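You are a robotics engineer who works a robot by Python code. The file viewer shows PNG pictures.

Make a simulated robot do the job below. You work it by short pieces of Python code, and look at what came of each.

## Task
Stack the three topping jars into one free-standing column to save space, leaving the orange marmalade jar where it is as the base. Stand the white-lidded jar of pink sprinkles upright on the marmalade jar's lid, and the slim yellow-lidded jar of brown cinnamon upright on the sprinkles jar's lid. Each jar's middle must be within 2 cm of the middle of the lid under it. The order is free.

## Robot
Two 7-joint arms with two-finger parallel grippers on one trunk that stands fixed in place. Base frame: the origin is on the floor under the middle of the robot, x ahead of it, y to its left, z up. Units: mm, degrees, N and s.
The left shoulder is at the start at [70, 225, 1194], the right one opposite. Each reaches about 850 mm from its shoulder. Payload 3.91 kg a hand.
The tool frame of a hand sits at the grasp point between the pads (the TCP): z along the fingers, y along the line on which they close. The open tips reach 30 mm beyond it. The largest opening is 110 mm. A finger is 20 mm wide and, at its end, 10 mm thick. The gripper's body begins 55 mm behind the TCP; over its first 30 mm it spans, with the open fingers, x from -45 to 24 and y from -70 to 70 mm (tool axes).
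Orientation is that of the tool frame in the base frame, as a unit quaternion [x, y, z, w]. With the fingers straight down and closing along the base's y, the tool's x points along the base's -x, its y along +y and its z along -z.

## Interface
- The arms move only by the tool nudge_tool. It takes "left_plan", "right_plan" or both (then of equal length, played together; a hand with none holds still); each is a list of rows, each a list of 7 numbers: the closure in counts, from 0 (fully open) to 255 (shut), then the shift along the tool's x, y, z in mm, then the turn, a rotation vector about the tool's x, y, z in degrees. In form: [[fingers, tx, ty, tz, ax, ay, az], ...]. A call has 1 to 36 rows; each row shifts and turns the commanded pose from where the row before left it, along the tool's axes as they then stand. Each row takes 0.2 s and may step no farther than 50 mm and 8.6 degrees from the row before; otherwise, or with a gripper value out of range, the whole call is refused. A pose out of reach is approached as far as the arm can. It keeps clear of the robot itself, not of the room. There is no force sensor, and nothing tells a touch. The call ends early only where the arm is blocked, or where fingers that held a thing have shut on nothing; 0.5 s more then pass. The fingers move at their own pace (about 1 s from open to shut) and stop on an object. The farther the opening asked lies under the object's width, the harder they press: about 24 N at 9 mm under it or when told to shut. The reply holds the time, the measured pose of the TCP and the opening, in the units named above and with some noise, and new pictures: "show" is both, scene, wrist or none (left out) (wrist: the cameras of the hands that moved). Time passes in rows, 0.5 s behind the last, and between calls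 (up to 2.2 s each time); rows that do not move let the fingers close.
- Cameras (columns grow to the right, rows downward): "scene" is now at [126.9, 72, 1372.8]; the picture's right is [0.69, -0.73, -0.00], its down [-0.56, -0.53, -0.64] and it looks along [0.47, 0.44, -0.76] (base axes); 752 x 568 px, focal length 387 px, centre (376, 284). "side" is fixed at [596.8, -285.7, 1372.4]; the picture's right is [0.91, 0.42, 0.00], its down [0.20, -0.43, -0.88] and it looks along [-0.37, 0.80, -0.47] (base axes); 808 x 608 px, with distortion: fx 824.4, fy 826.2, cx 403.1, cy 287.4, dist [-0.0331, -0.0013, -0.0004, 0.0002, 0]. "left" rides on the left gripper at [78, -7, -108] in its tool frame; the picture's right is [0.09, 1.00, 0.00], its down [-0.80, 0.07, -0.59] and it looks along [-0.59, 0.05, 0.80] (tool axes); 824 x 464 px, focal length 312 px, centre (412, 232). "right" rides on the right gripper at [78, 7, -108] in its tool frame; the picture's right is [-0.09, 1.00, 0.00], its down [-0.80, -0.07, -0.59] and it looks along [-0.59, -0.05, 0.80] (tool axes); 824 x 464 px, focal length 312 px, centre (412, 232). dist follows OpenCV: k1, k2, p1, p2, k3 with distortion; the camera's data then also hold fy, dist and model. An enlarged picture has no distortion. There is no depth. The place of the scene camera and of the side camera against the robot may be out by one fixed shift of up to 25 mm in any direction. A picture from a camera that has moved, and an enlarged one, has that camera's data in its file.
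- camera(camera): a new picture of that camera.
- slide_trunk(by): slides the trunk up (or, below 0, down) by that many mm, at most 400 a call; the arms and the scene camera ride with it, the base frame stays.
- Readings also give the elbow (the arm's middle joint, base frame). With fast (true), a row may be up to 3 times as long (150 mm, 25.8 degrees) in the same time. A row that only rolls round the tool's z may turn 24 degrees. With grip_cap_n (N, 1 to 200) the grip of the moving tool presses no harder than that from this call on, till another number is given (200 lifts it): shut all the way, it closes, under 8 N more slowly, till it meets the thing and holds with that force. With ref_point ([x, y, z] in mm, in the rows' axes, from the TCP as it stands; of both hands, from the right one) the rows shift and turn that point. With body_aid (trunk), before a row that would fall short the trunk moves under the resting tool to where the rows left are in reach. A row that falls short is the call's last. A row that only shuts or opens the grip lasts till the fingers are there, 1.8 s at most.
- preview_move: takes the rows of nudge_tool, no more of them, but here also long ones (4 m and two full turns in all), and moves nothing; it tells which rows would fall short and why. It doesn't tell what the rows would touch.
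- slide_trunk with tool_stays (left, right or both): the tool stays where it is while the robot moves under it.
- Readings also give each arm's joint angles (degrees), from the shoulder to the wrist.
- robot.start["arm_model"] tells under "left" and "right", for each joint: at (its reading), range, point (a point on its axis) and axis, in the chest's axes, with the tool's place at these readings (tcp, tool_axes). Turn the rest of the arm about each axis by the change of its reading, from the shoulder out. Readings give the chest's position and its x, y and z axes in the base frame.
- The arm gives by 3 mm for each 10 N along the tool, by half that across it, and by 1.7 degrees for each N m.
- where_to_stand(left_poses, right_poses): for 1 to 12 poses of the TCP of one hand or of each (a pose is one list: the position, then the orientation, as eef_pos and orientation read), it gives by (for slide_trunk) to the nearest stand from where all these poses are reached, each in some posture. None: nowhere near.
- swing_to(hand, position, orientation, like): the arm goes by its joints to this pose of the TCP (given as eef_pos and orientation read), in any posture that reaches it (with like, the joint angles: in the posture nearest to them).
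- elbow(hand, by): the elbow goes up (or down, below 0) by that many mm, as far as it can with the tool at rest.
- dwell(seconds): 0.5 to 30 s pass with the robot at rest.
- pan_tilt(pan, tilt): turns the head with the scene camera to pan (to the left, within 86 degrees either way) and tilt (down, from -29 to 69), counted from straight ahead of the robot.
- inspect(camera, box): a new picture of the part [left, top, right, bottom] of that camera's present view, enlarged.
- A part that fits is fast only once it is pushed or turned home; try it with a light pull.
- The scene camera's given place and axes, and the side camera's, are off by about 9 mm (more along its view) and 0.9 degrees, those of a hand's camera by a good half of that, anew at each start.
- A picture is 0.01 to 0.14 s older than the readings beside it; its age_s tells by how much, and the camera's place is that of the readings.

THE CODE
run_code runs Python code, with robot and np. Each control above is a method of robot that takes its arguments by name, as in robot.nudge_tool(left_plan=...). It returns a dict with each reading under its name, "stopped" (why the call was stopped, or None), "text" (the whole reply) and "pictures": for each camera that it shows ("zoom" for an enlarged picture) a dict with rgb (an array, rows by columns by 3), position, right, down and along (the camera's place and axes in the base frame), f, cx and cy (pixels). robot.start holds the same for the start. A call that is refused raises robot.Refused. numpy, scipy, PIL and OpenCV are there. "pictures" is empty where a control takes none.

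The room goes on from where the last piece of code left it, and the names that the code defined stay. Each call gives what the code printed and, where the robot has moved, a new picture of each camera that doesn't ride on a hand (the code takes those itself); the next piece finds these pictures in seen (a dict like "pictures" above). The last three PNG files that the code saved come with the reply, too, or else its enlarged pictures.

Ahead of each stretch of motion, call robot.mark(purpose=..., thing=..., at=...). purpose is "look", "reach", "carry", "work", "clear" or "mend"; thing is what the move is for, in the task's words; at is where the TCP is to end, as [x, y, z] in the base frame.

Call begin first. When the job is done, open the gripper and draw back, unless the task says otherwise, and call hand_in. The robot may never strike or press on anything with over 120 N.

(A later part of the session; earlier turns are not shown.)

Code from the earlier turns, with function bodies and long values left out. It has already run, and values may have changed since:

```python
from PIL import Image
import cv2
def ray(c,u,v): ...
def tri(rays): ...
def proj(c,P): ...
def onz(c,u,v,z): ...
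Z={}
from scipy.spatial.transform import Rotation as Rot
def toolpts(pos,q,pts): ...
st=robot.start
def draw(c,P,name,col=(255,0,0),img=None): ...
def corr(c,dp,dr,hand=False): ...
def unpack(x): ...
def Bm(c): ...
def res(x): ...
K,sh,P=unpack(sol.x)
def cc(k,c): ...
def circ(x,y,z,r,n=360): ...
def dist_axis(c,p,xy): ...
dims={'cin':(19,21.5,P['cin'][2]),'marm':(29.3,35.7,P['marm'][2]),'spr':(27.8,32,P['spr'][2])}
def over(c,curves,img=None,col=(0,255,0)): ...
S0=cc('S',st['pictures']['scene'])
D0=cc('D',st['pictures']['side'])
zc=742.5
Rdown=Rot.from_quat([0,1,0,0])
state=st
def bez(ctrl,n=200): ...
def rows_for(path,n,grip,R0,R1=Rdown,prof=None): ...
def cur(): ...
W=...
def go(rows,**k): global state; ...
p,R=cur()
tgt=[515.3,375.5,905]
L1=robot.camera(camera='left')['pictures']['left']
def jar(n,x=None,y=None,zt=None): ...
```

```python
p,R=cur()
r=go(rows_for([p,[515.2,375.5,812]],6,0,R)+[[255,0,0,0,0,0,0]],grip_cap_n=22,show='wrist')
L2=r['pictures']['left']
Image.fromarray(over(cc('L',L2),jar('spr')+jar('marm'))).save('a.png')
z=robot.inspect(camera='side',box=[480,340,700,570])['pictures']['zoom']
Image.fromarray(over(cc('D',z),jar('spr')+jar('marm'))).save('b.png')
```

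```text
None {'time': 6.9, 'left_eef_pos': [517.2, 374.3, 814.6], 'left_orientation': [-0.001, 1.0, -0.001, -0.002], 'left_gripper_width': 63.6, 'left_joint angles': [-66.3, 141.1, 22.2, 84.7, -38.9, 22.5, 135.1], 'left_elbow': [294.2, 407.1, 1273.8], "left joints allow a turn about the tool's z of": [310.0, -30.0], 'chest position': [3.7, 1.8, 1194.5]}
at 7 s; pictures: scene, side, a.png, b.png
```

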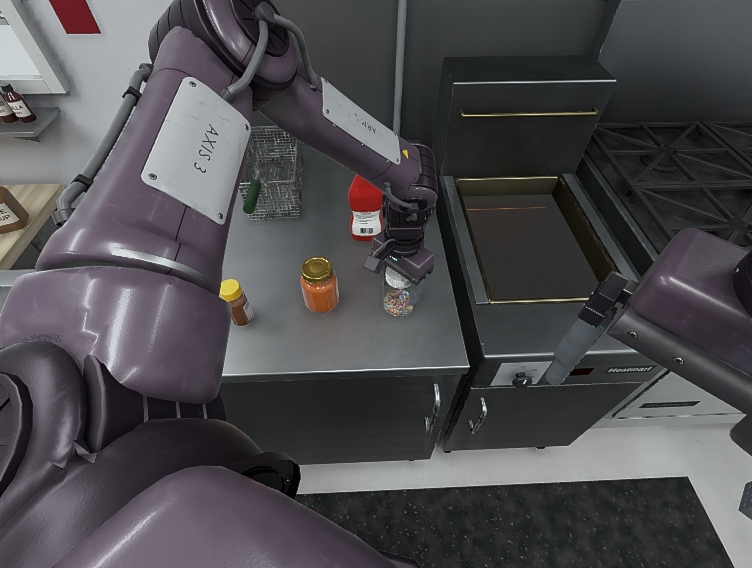

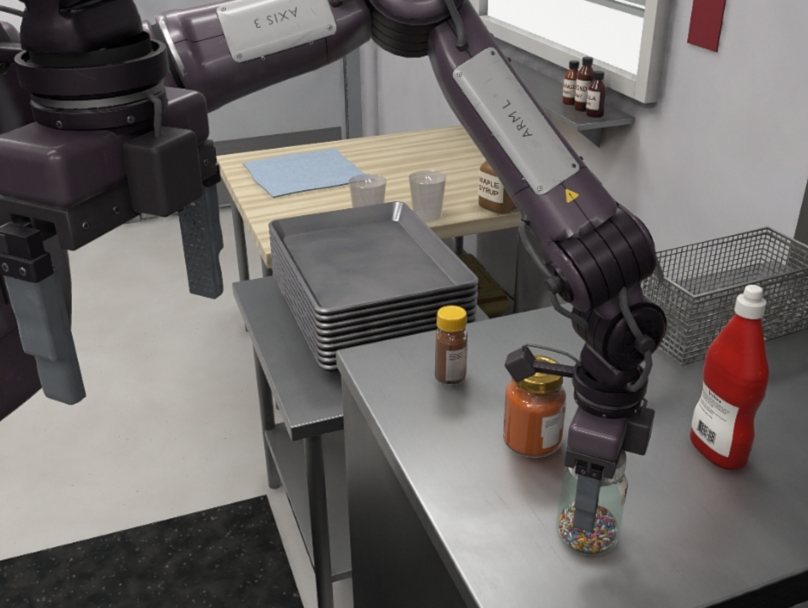

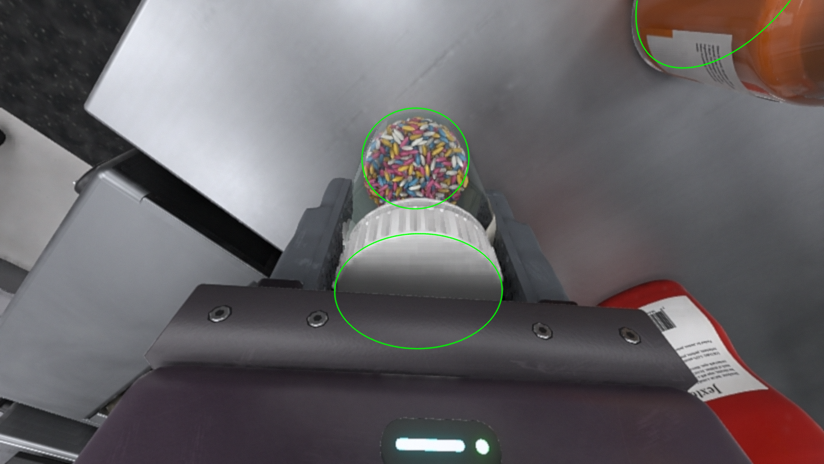

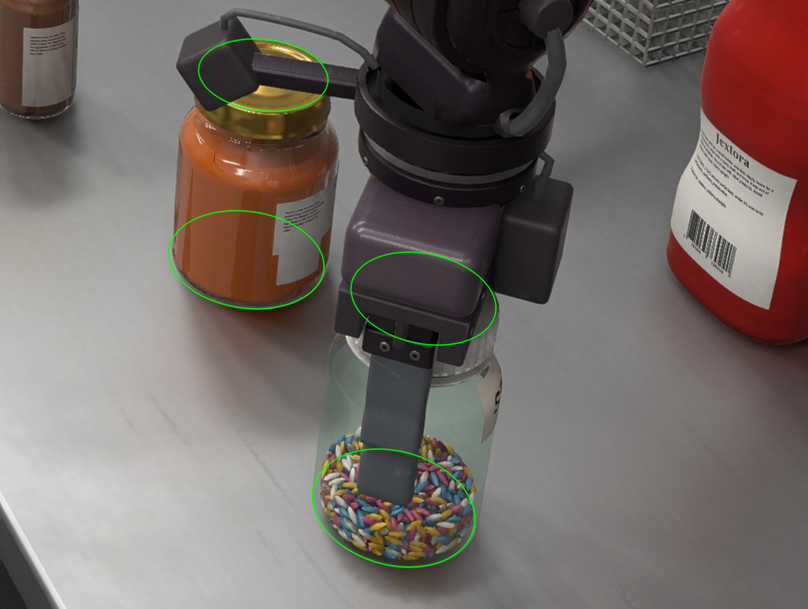

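```python
def avg(n=6):
    rs=[robot.camera(camera='left') for _ in range(n)]
    if 'left_eef_pos' in rs[0]:
        ps=np.array([x['left_eef_pos'] for x in rs]+[state['left_eef_pos']])
        return ps.mean(0),Rot.from_quat([x['left_orientation'] for x in rs]+[state['left_orientation']]).mean()
    return cur()
p,R=avg();print(p,R.as_quat());gs=p.copy()
off=gs-np.array([*P['spr'][:2],zc]);off[1]=0;print(off)
place=P['marm']+off
hov=place+[0,0,12]
path=bez([p,p+[0,0,110],p+[0,0,165],hov+[0,0,55],hov])
d=np.linalg.norm(path[:,:2]-place[:2],axis=1);print('min clearance',(path[d<85,2]-place[2]).min(),(path[d<85,2]-place[2])[0],path[:,2].max())
robot.mark(purpose='carry',thing='white-lidded jar of pink sprinkles',at=[float(v) for v in place])
r=go(rows_for(path,14,255,R),show='wrist')
p,R=avg();print(p)
L3=robot.camera(camera='left')['pictures']['left']
b=p-off
cur_j=jar('spr',b[0],b[1],b[2]+dims['spr'][2]-zc)
Image.fromarray(over(cc('L',L3),cur_j+jar('marm'))).save('a.png')
z=robot.inspect(camera='side',box=[460,270,620,470])['pictures']['zoom']
Image.fromarray(over(cc('D',z),cur_j+jar('marm'))).save('b.png')
z2=robot.inspect(camera='scene',box=[260,200,370,320])['pictures']['zoom']
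Image.fromarray(over(cc('S',z2),cur_j+jar('marm'))).save('c.png')
```

```text
[517.2 374.3 814.6] [-0.  1. -0. -0.]
[ 2.15  0.   72.1 ]
min clearance 12.0 43.15698463976162 966.1797428747539
stopped in row 8 (left hand): the held thing left the tool; the commanded pose is now the measured one {'time': 9.2, 'left_eef_pos': [485.1, 415.2, 954.4], 'left_orientation': [0.001, 1.0, 0.0, 0.001], 'left_gripper_width': 0.0, 'left_joint angles': [-38.4, 132.1, 15.6, 96.0, -55.6, 28.2, 125.2], 'left_elbow': [209.1, 443.4, 1342.9], "left joints allow a turn about the tool's z of": [310.0, -50.0], 'chest position': [3.3, 2.2, 1194.8]}
[485.1 415.2 954.4]
at 9 s; pictures: scene, side, a.png, b.png, c.png
```

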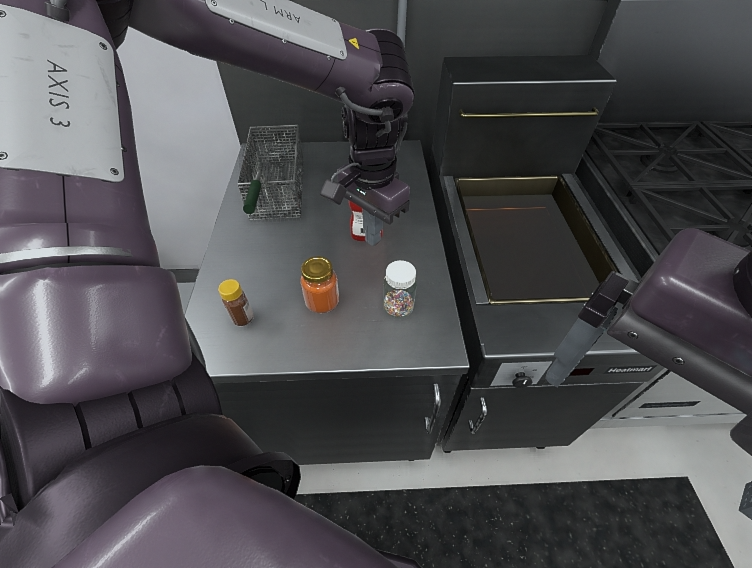

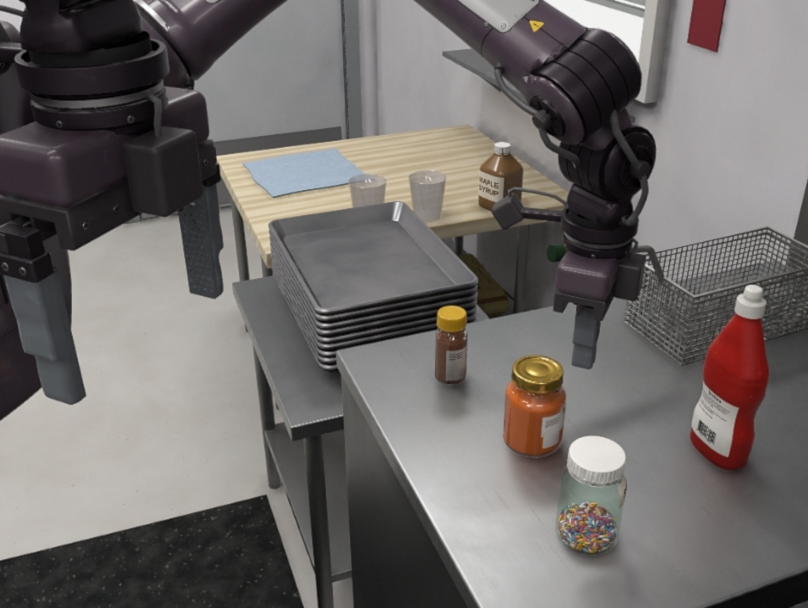

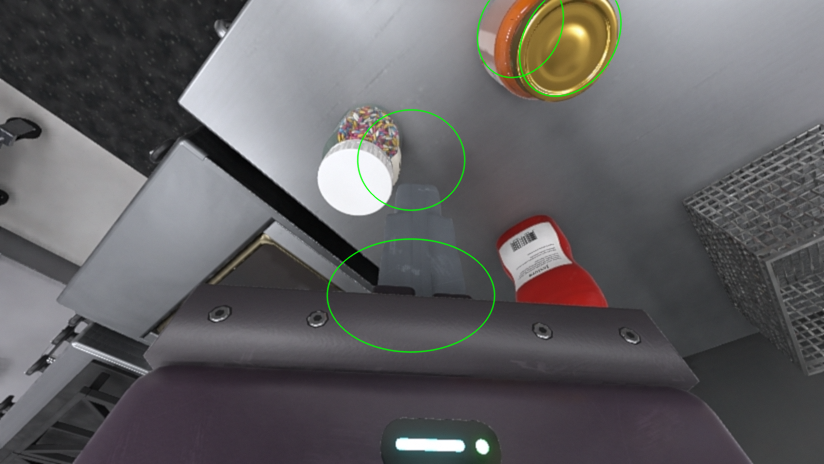

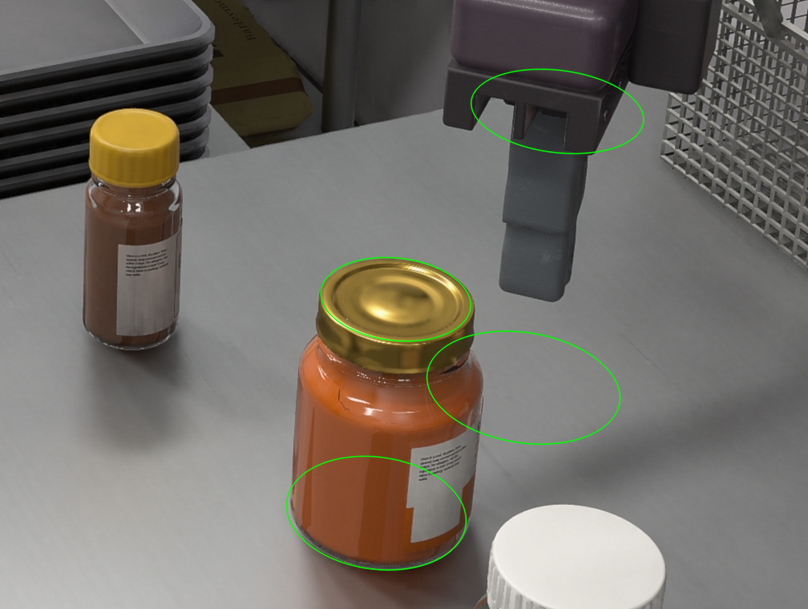

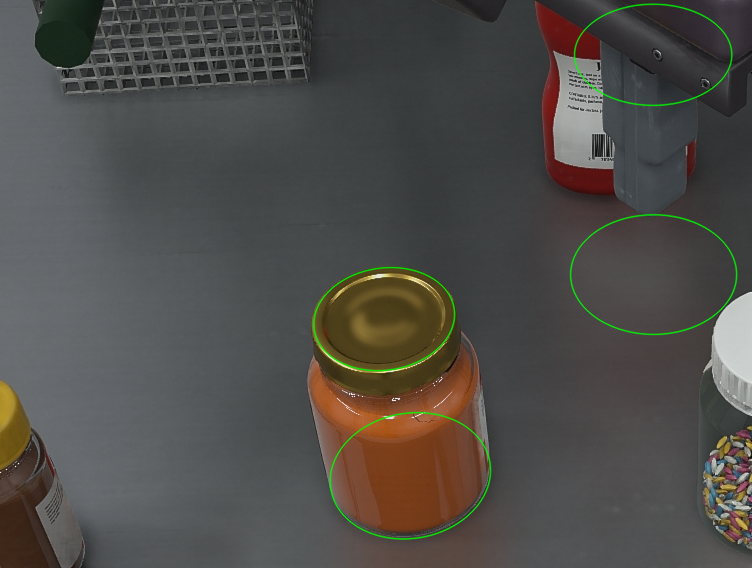

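```python
print(r['text'])
zD=robot.inspect(camera='side',box=[540,425,650,565])['pictures']['zoom']
zS=robot.inspect(camera='scene',box=[365,252,435,322])['pictures']['zoom']
zL=robot.inspect(camera='left',box=[280,90,480,230])['pictures']['zoom']
Image.fromarray(np.hstack([Z['D','spr']['rgb'][:,180:620],zD['rgb'][:,180:620]])).save('a.png')
Image.fromarray(np.hstack([Z['S','spr']['rgb'][:,180:580],zS['rgb'][:,180:580]])).save('b.png')
g=cv2.resize(L2['rgb'][90:322,210:622],None,fx=2,fy=2,interpolation=cv2.INTER_CUBIC)
Image.fromarray(np.vstack([over(cc('L',zL),jar('spr')),g])).save('c.png')
```

```text
time: 9.2
left_eef_pos: [485.1, 415.2, 954.4]
left_orientation: [0.001, 1.0, 0.0, 0.001]
left_gripper_width: 0.0
left_joint angles: [-38.4, 132.1, 15.6, 96.0, -55.6, 28.2, 125.2]
left_elbow: [209.1, 443.4, 1342.9]
right_eef_pos: [306.8, 10.7, 1172.1]
right_orientation: [0.0, 1.0, 0.0, -0.001]
right_gripper_width: 110.0
right_joint angles: [143.6, 16.0, -92.8, 113.5, -77.8, 51.8, -168.0]
right_elbow: [243.8, -290.9, 1431.8]
left joints allow a turn about the tool's z of: [310.0, -50.0]
trunk travel left (down, up): [-689.0, 251.0]
chest position: [3.3, 2.2, 1194.8]
chest axes: [[1.0, -0.0001, -0.0028], [0.0, 1.0, -0.0015], [0.0028, 0.0015, 1.0]]
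head pan, tilt: [43.4, 49.7]
stopped in row 8 (left hand): the held thing left the tool; the commanded pose is now the measured one
at 9 s; pictures: a.png, b.png, c.png
```

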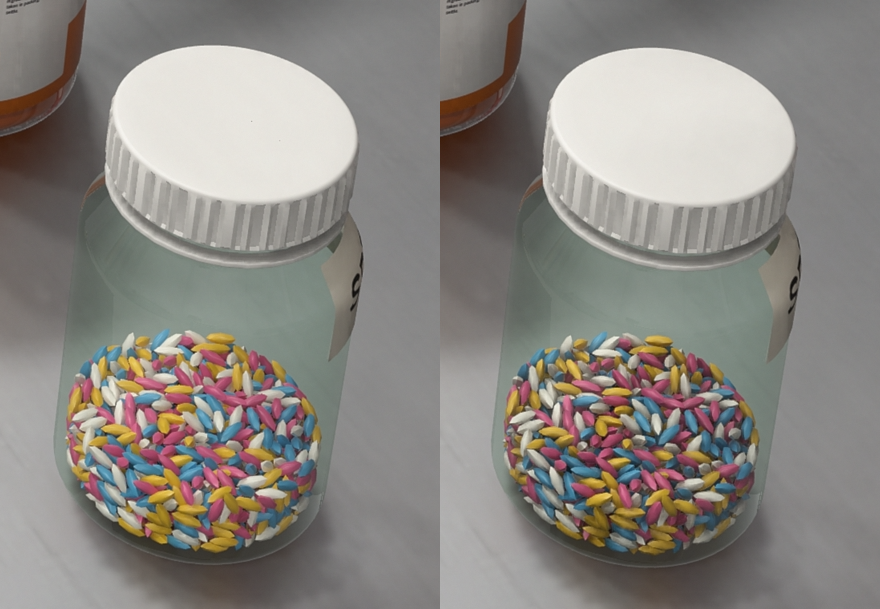

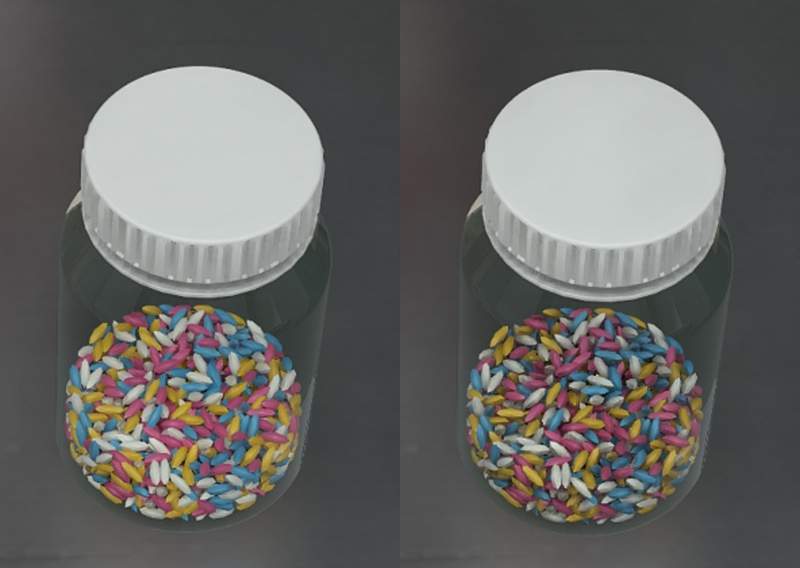

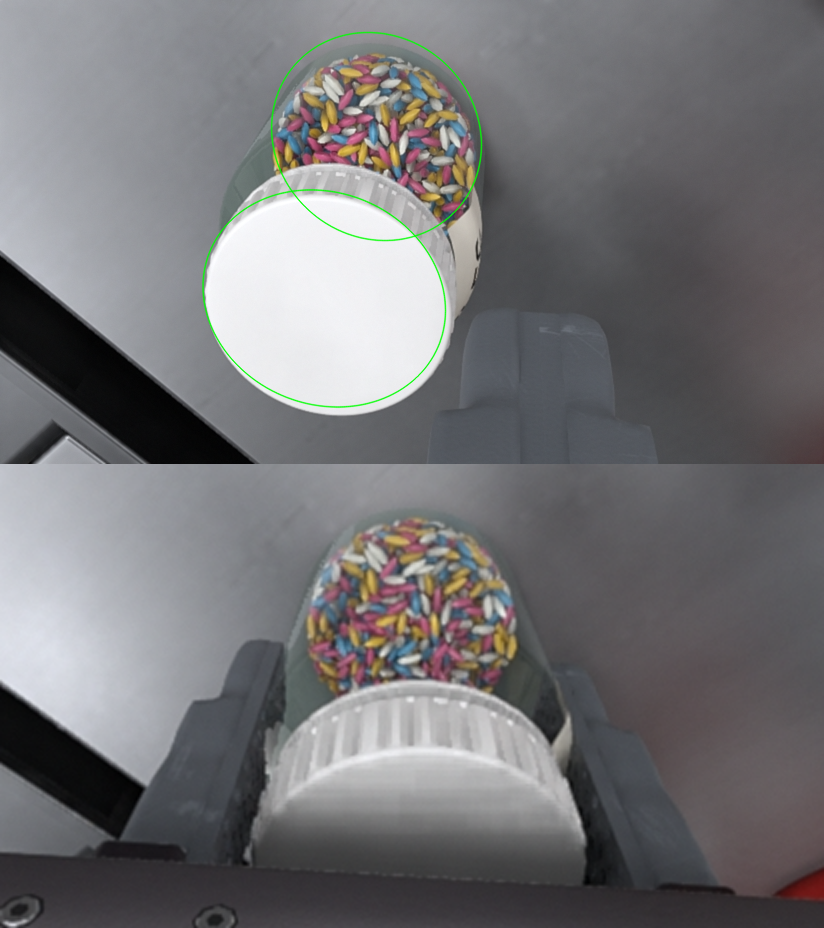

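```python
Ps=tri([ray(cc('D',zD),413,125),ray(cc('S',zS),384,156),ray(cc('L',zL),329,304)]);print(Ps)
sx,sy=515.5,375.0
robot.mark(purpose='mend',thing='white-lidded jar of pink sprinkles',at=[sx,sy,807])
p,R=cur();cmd=np.array([sx,sy,903.])
r=go(rows_for(bez([p,[sx,sy,945],cmd]),6,0,R),grip_cap_n=200)
if r['left_gripper_width']>95 and not r['stopped']:
    t=np.array([sx,sy,807.])
    r=go(rows_for([cmd,t],6,0,Rdown)+[[255,0,0,0,0,0,0]]*2,show='wrist');cmd=t
    L2=r['pictures']['left']
    Image.fromarray(over(cc('L',L2),jar('spr')+jar('marm'))).save('a.png')
    z=robot.inspect(camera='side',box=[540,425,650,565])['pictures']['zoom'];zG=z
    Image.fromarray(over(cc('D',z),jar('spr'))).save('b.png')
```

```text
(array([515.39, 375.72, 851.48]), [0.5, 0.7, 0.6])
None {'time': 11.5, 'left_eef_pos': [513.2, 376.4, 902.9], 'left_orientation': [0.001, 1.0, 0.001, -0.001], 'left_gripper_width': 109.9, 'left_joint angles': [-52.1, 137.7, 22.3, 91.4, -49.6, 25.8, 132.0], 'left_elbow': [260.2, 419.1, 1318.5], "left joints allow a turn about the tool's z of": [310.0, -50.0], 'chest position': [3.8, 1.9, 1194.7]}
None {'time': 14.6, 'left_eef_pos': [514.7, 375.7, 807.8], 'left_orientation': [0.001, 1.0, 0.001, -0.001], 'left_gripper_width': 63.4, 'left_joint angles': [-66.2, 142.6, 19.3, 85.5, -35.5, 22.2, 137.2], 'left_elbow': [299.0, 400.9, 1274.4], "left joints allow a turn about the tool's z of": [310.0, -30.0], 'chest position': [3.7, 1.8, 1195.0]}
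at 15 s; pictures: scene, side, a.png, b.png
```

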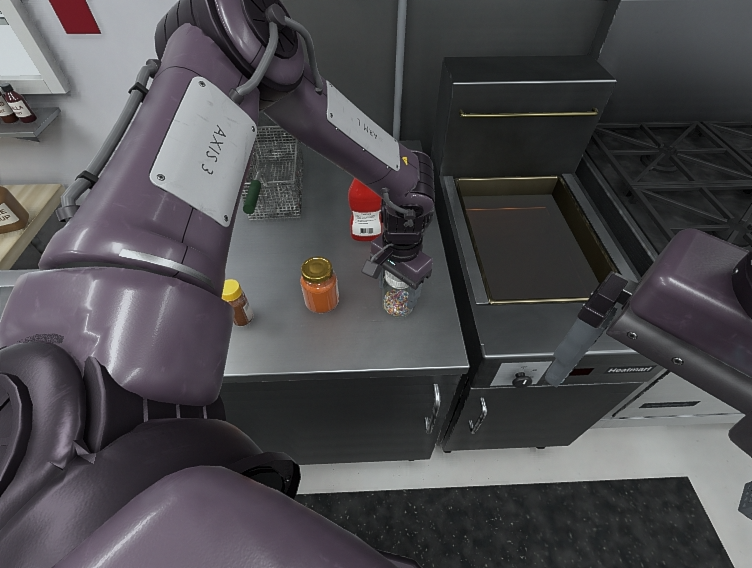

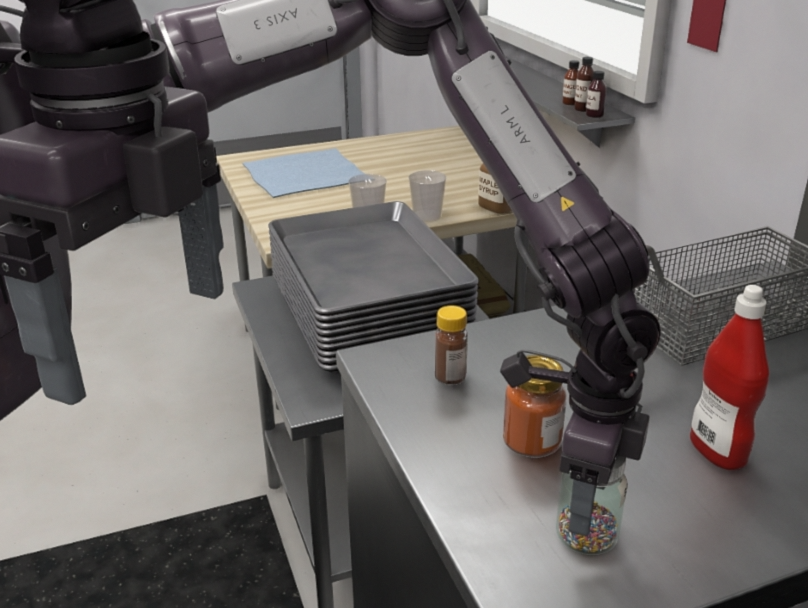

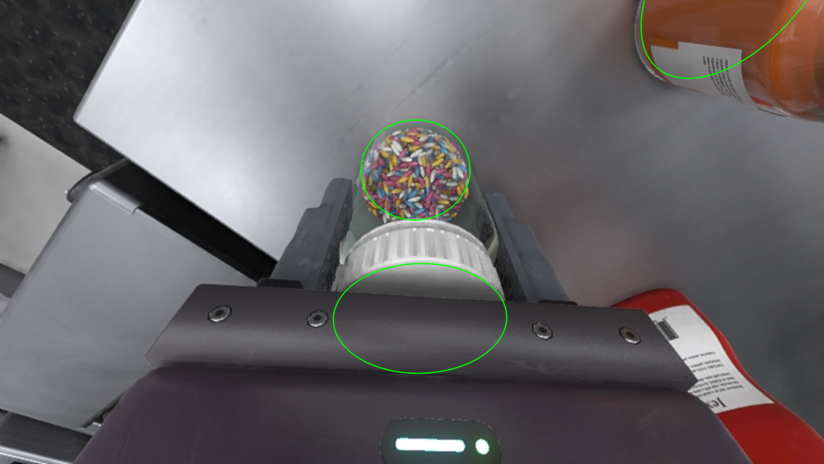

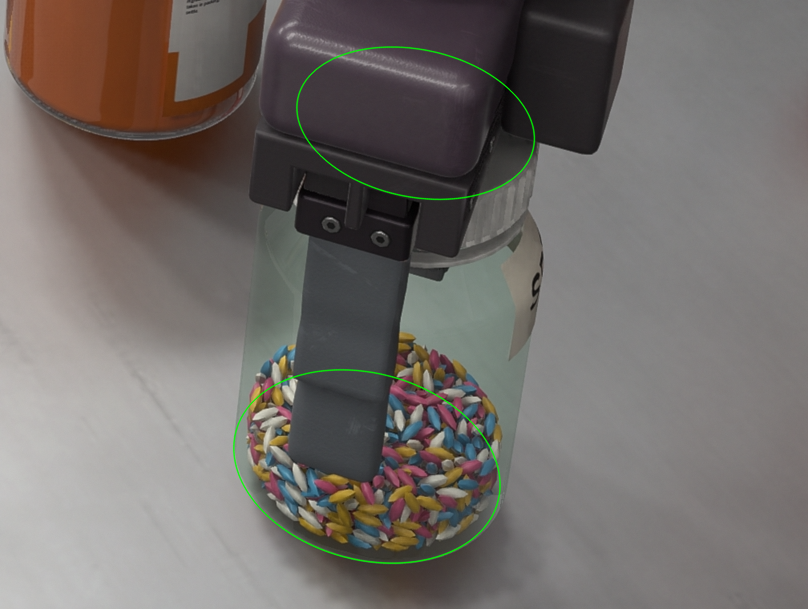

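```python
robot.mark(purpose='carry',thing='white-lidded jar of pink sprinkles',at=[416.3,502,914])
t=cmd+[0,0,20]
r=go(rows_for([cmd,t],4,255,Rdown),show='wrist');cmd=t
L3=r['pictures']['left']
Image.fromarray(np.hstack([cv2.resize(x['rgb'][90:322,310:522],None,fx=2.4,fy=2.4,interpolation=cv2.INTER_CUBIC) for x in (L2,L3)])).save('a.png')
z=robot.inspect(camera='side',box=[540,425,650,565])['pictures']['zoom']
Image.fromarray(over(cc('D',z),jar('spr'))).save('b.png')
```

```text
None {'time': 15.8, 'left_eef_pos': [513.9, 376.6, 825.8], 'left_orientation': [0.001, 1.0, 0.002, 0.0], 'left_gripper_width': 63.4, 'left_joint angles': [-63.7, 139.9, 21.9, 87.0, -40.4, 21.7, 134.6], 'left_elbow': [287.2, 410.6, 1279.9], "left joints allow a turn about the tool's z of": [310.0, -40.0], 'chest position': [3.9, 2.3, 1194.9]}
at 16 s; pictures: scene, side, a.png, b.png
```

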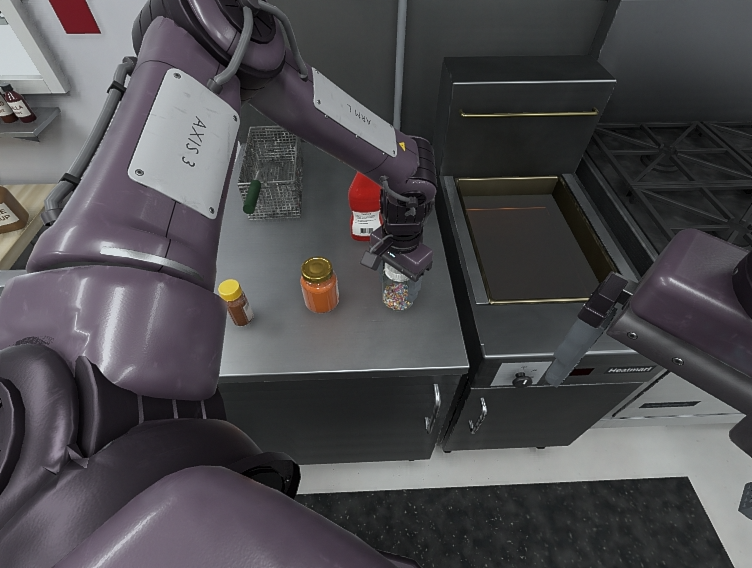

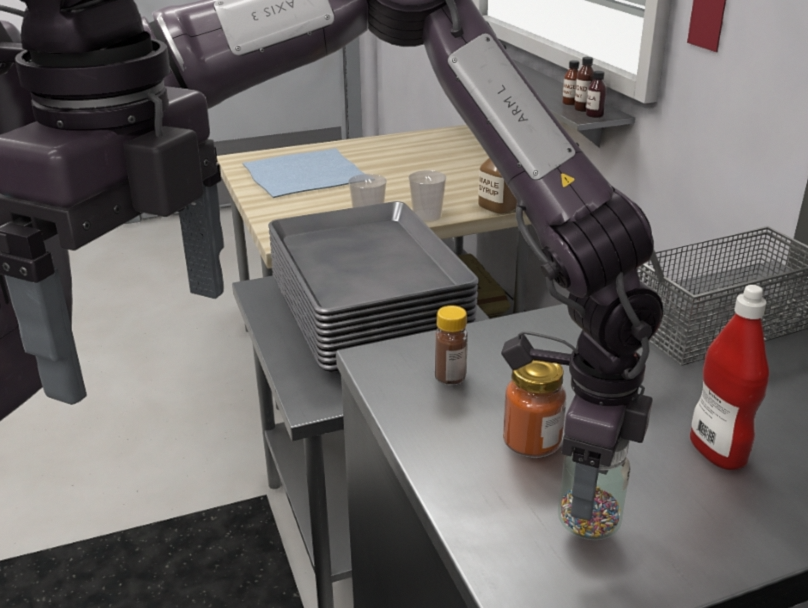

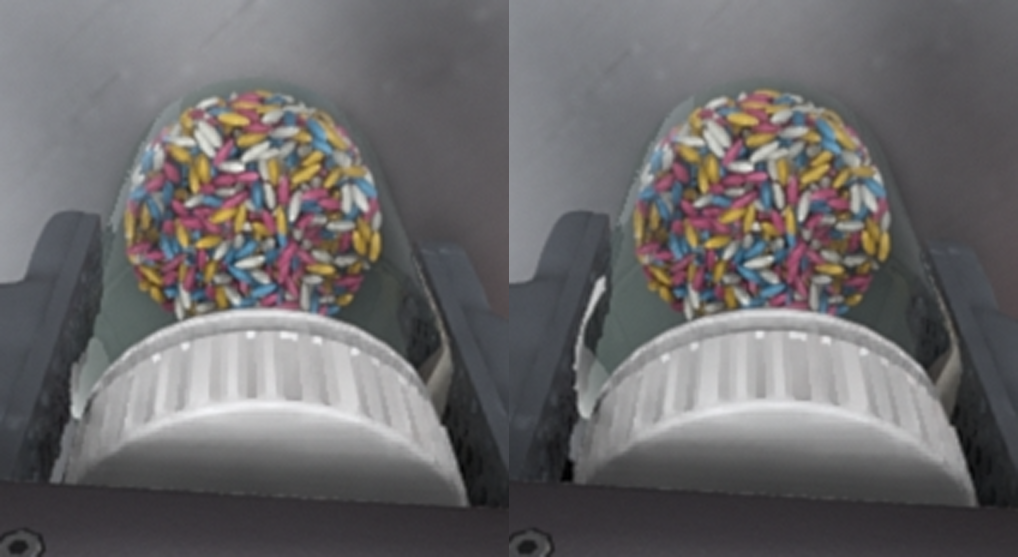

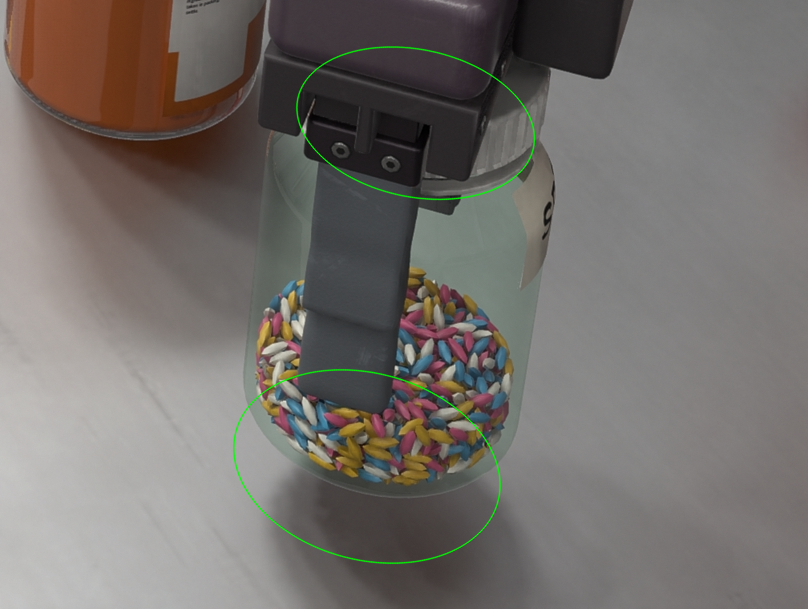

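```python
place=np.array([416.9,501.7,913.]);hov=place+[0,0,12]
path=bez([cmd,cmd+[0,0,85],cmd+[0,0,130],hov+[0,0,42],hov])
d=np.linalg.norm(path[:,:2]-place[:2],axis=1);print('clearance',(path[d<85,2]-place[2])[0],path[:,2].max())
r=go(rows_for(path,16,255,Rdown),show='wrist');cmd=hov
L4=r['pictures']['left']
p,R=cur();b=p-[-1,0,65]
cur_j=jar('spr',b[0],b[1],b[2]+dims['spr'][2]-zc)
Image.fromarray(over(cc('L',L4),cur_j+jar('marm'))).save('a.png')
z=robot.inspect(camera='side',box=[460,270,620,470])['pictures']['zoom']
Image.fromarray(over(cc('D',z),cur_j+jar('marm'))).save('b.png')
z2=robot.inspect(camera='scene',box=[260,200,370,320])['pictures']['zoom']
Image.fromarray(over(cc('S',z2),cur_j+jar('marm'))).save('c.png')
```

```text
clearance 32.95805138593778 948.9860774657425
None {'time': 19.4, 'left_eef_pos': [414.9, 502.6, 925.1], 'left_orientation': [0.001, 1.0, 0.001, -0.001], 'left_gripper_width': 63.4, 'left_joint angles': [-24.8, 122.2, -4.0, 98.3, -53.9, 24.1, 112.4], 'left_elbow': [154.8, 478.9, 1329.8], "left joints allow a turn about the tool's z of": [300.0, -70.0], 'chest position': [3.2, 2.5, 1194.7]}
at 19 s; pictures: scene, side, a.png, b.png, c.png
```

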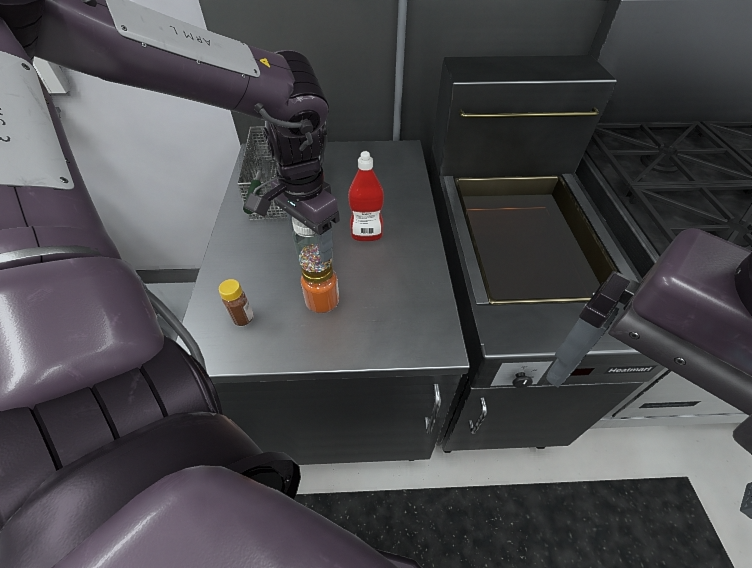

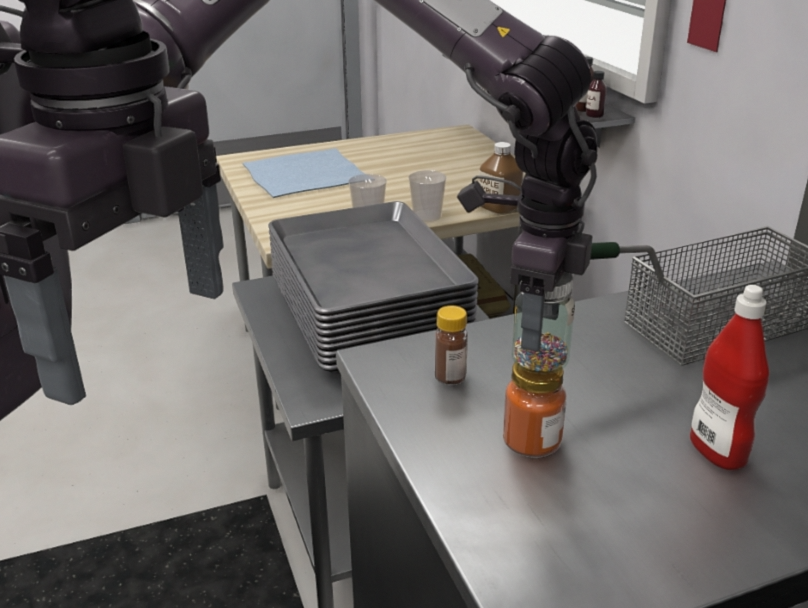

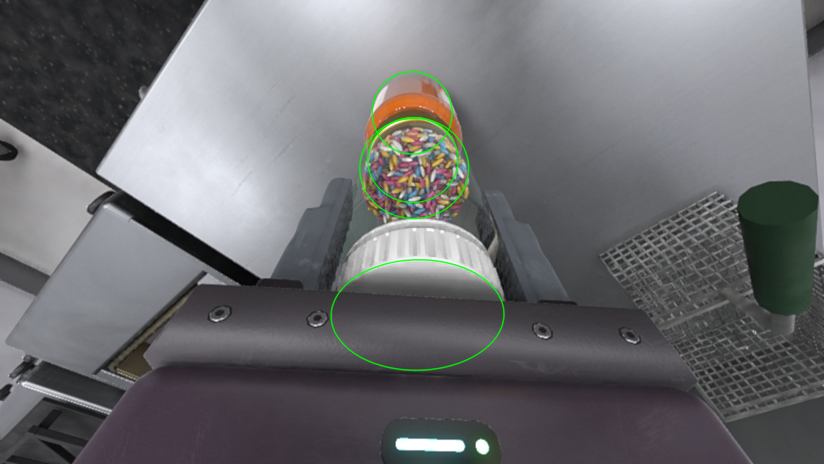

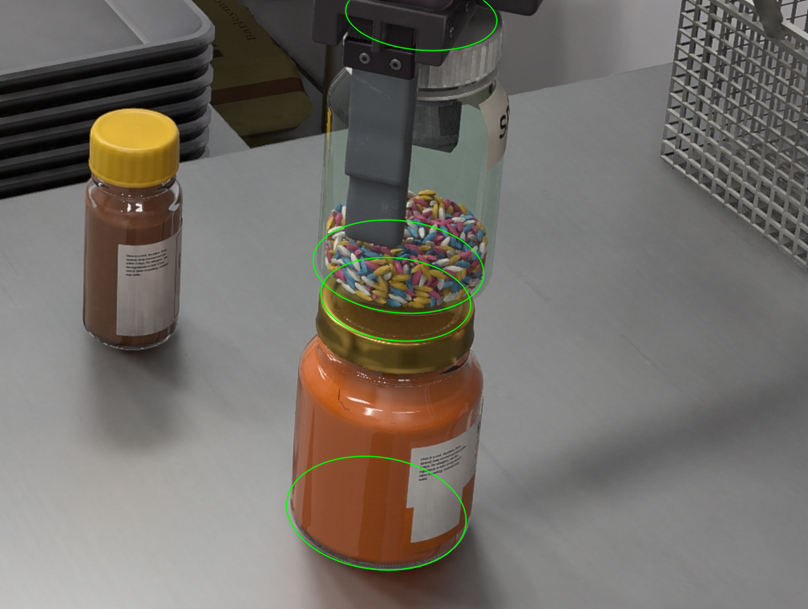

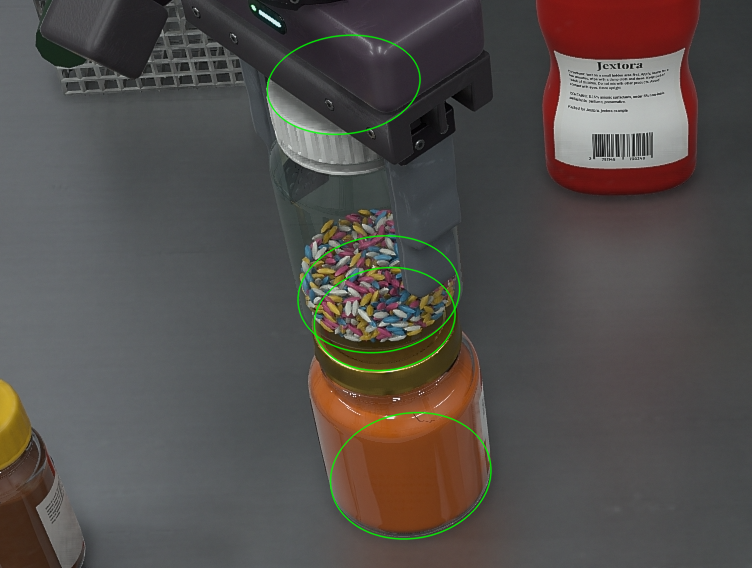

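```python
t=cmd+[-1.0,-0.8,-13.5]
r=go(rows_for([cmd,t],5,255,Rdown),show='wrist');cmd=t
L5=r['pictures']['left']
Image.fromarray(np.hstack([cv2.resize(x['rgb'][60:322,310:522],None,fx=2.4,fy=2.4,interpolation=cv2.INTER_CUBIC) for x in (L4,L5)])).save('a.png')
zP=robot.inspect(camera='side',box=[480,310,600,410])['pictures']['zoom']
mx,my,mz=P['marm']
cur_j=jar('spr',mx+.7,my+.4,mz+110.5)
Image.fromarray(zP['rgb']).save('b.png')
Image.fromarray(over(cc('D',zP),cur_j)).save('c.png')
```

```text
None {'time': 20.5, 'left_eef_pos': [415.3, 503.6, 914.2], 'left_orientation': [0.001, 1.0, 0.001, 0.0], 'left_gripper_width': 63.4, 'left_joint angles': [-26.7, 121.4, -3.5, 98.0, -52.8, 22.9, 112.5], 'left_elbow': [156.7, 482.2, 1325.5], "left joints allow a turn about the tool's z of": [300.0, -70.0], 'chest position': [4.4, 1.9, 1195.3]}
at 21 s; pictures: scene, side, a.png, b.png, c.png
```

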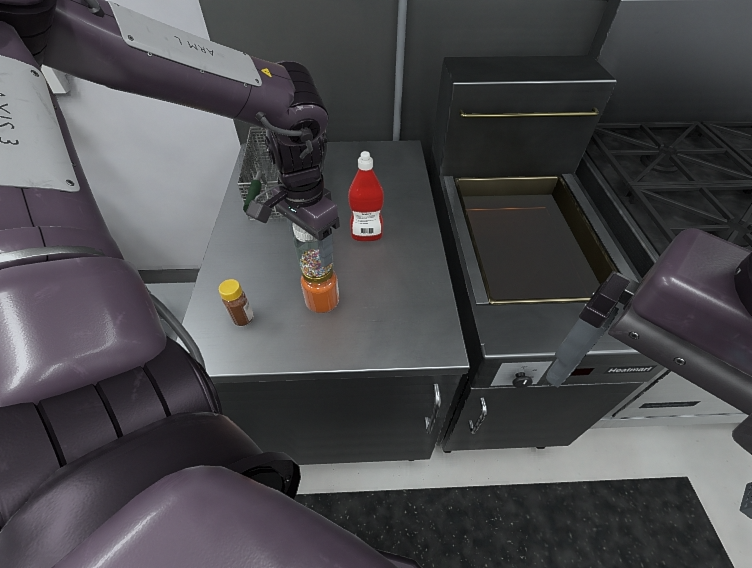

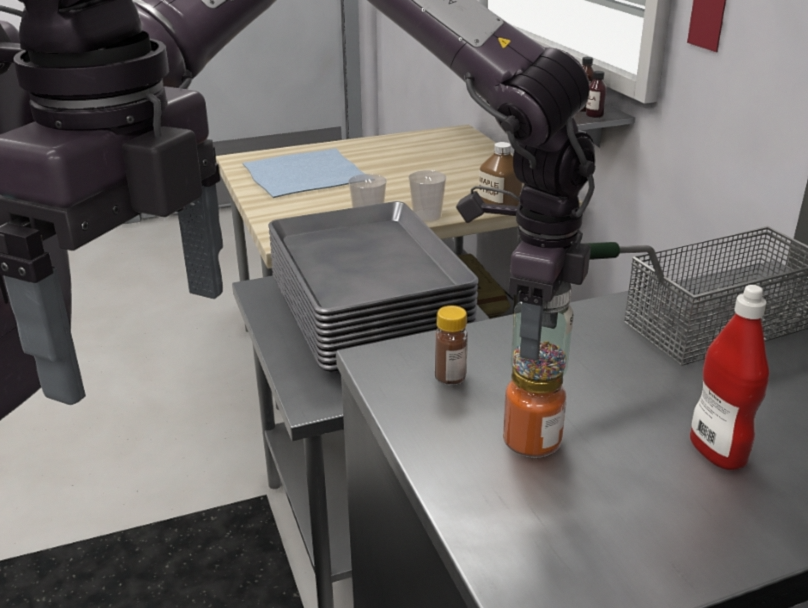

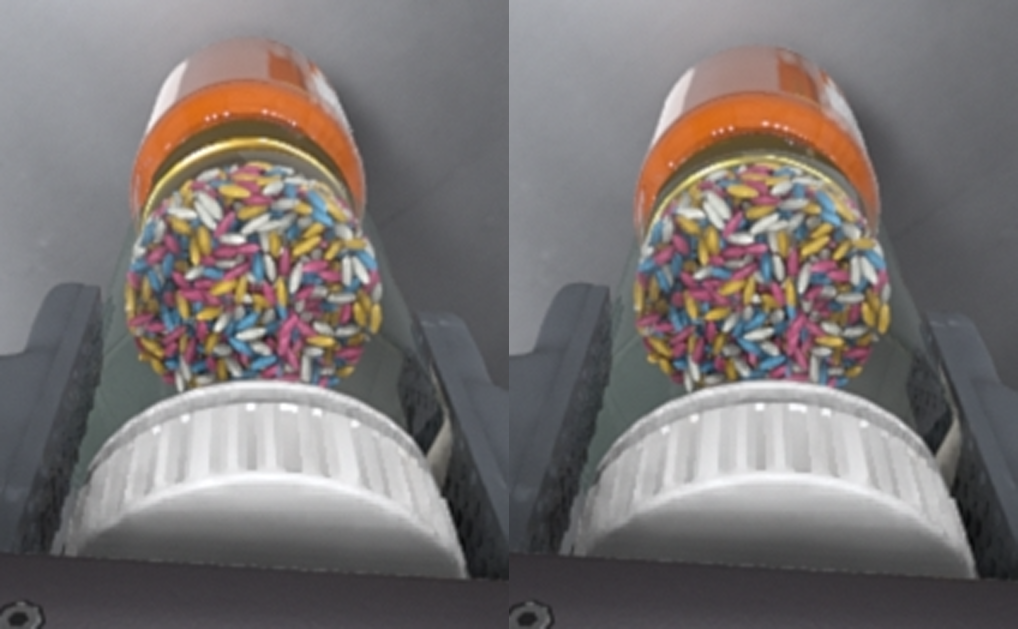

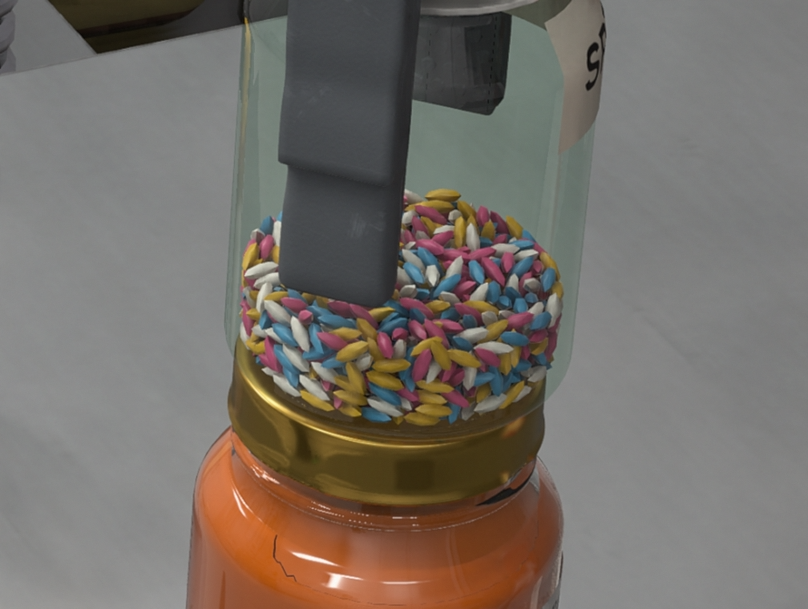

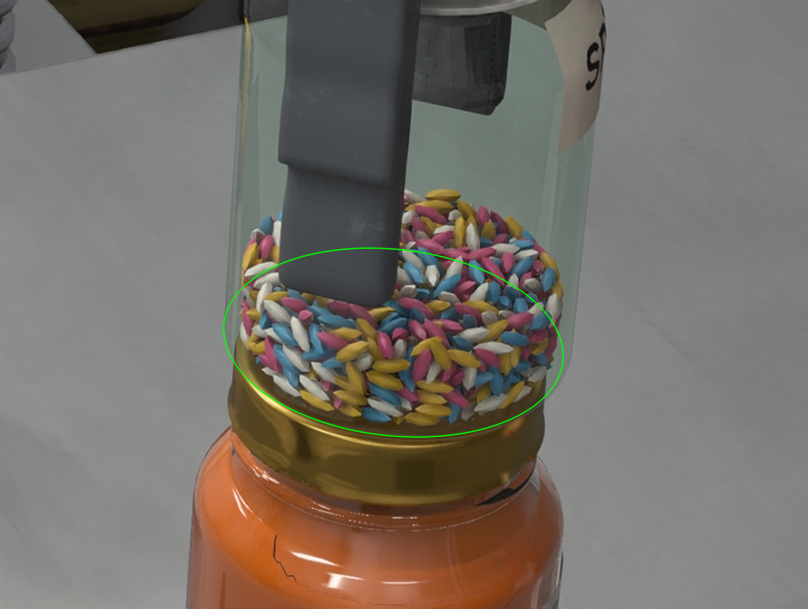

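```python
G=40
up=cmd+[0,0,92]
robot.mark(purpose='clear',thing='white-lidded jar of pink sprinkles',at=[float(v) for v in up])
r=go([[G,0,0,0,0,0,0]]+rows_for([cmd,up],6,G,Rdown));cmd=up
if not r['stopped'] and r['left_gripper_width']>85:
    gc=np.array([277.5,586.0,800.]);pre=gc+[0,0,95]
    path=bez([cmd,cmd+[-35,21,30],[gc[0],gc[1],1050],[gc[0],gc[1],990],pre])
    d=np.linalg.norm(path[:,:2]-cmd[:2],axis=1);print('tip z over stack',path[d<110,2].min()-30)
    robot.mark(purpose='reach',thing='slim yellow-lidded jar of brown cinnamon',at=[float(v) for v in gc])
    r=go(rows_for(path,11,G,Rdown),show='wrist');cmd=pre
    L6=r['pictures']['left']
    Image.fromarray(over(cc('L',L6),jar('cin'))).save('a.png')
    zD=robot.inspect(camera='side',box=[410,240,630,470])['pictures']['zoom']
    Image.fromarray(over(cc('D',zD),cur_j+jar('cin'))).save('b.png')
    zS=robot.inspect(camera='scene',box=[200,190,370,330])['pictures']['zoom']
    Image.fromarray(over(cc('S',zS),cur_j+jar('cin'))).save('c.png')
```

```text
None {'time': 22.9, 'left_eef_pos': [413.1, 502.4, 1005.6], 'left_orientation': [0.001, 1.0, 0.001, 0.001], 'left_gripper_width': 92.0, 'left_joint angles': [-13.2, 127.3, -6.5, 99.3, -61.2, 32.0, 110.0], 'left_elbow': [129.5, 467.8, 1363.4], "left joints allow a turn about the tool's z of": [290.0, -70.0], 'chest position': [4.4, 2.0, 1195.8]}
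tip z over stack 973.5
None {'time': 25.4, 'left_eef_pos': [275.0, 587.6, 895.2], 'left_orientation': [0.001, 1.0, 0.0, 0.0], 'left_gripper_width': 92.0, 'left_joint angles': [16.1, 118.5, -52.6, 103.7, -50.7, 19.0, 93.3], 'left_elbow': [45.4, 495.9, 1323.7], "left joints allow a turn about the tool's z of": [290.0, -80.0], 'chest position': [3.0, 1.8, 1194.0]}
at 25 s; pictures: scene, side, a.png, b.png, c.png
```

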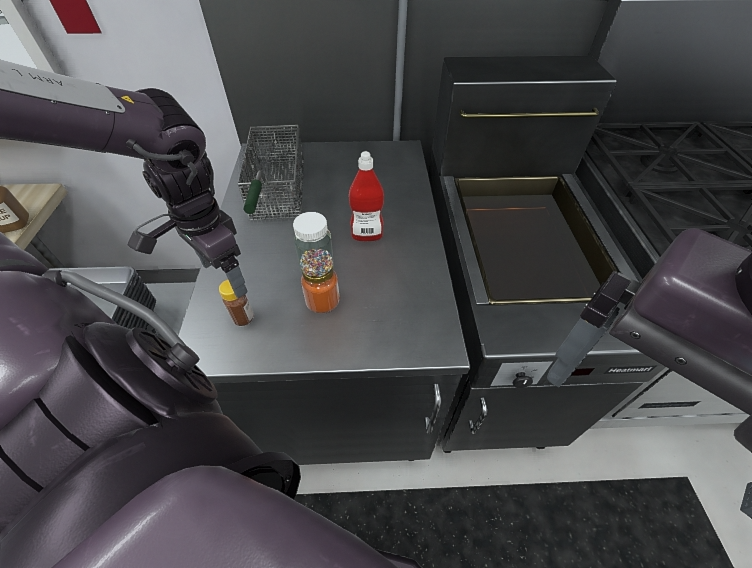

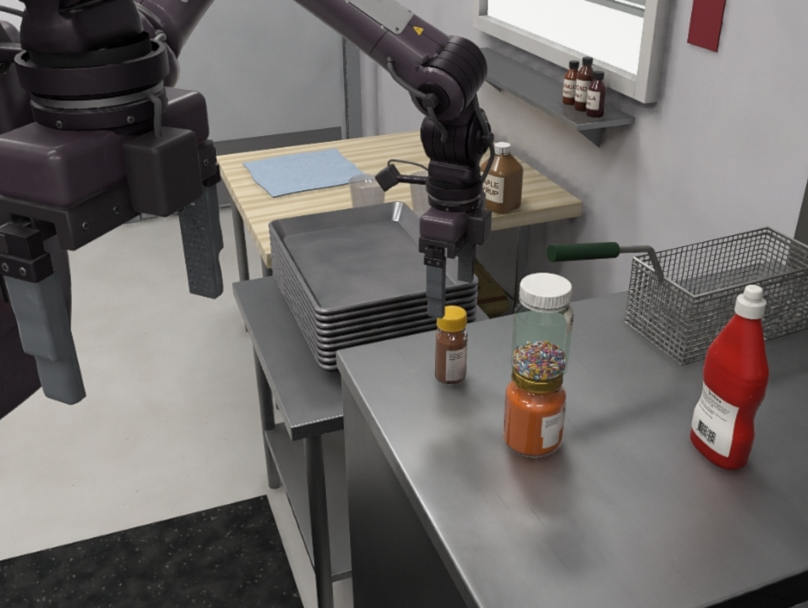

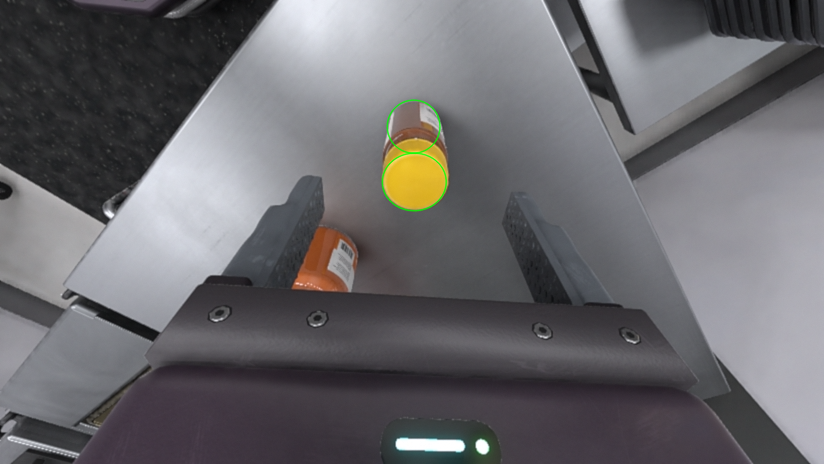

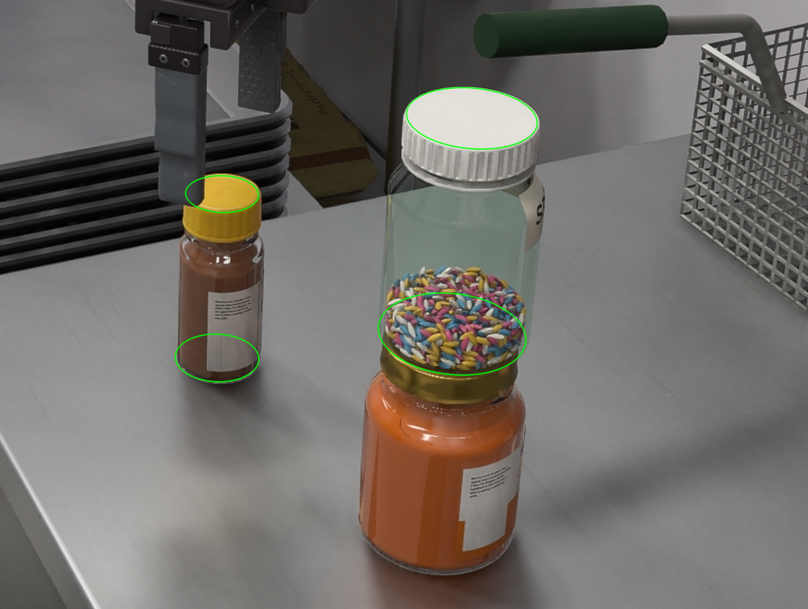

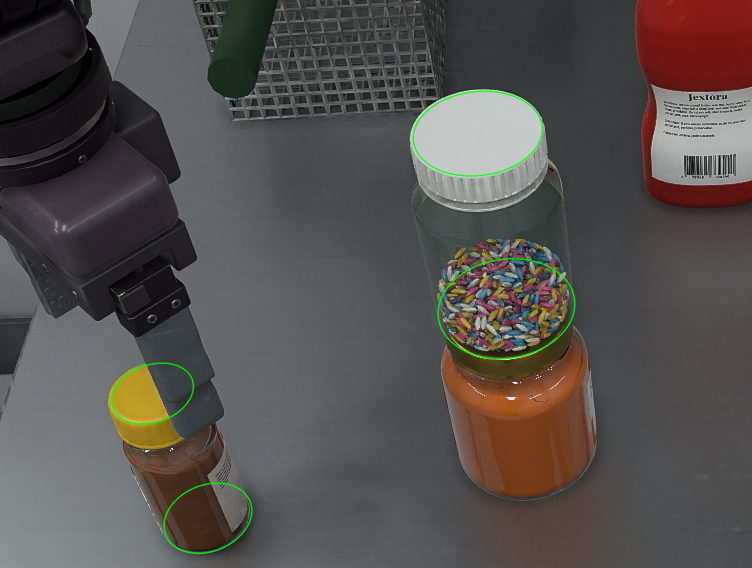

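```python
t=np.array([278.5,585.6,799.])
r=go(rows_for([cmd,t],6,G,Rdown)+[[255,0,0,0,0,0,0]]*2,show='wrist');cmd=t
L7=r['pictures']['left']
Image.fromarray(over(cc('L',L7),jar('cin'))).save('a.png')
z=robot.inspect(camera='side',box=[415,295,490,395])['pictures']['zoom']
Image.fromarray(np.hstack([Z['D','cin']['rgb'][:,180:620],z['rgb'][:,180:620]])).save('b.png')
```

```text
None {'time': 28.5, 'left_eef_pos': [278.2, 586.4, 799.1], 'left_orientation': [0.001, 1.0, 0.0, 0.001], 'left_gripper_width': 41.4, 'left_joint angles': [11.2, 104.7, -54.9, 95.6, -45.7, 10.5, 91.2], 'left_elbow': [68.7, 519.1, 1256.8], "left joints allow a turn about the tool's z of": [310.0, -80.0], 'chest position': [3.1, 1.8, 1194.0]}
at 29 s; pictures: scene, side, a.png, b.png
```

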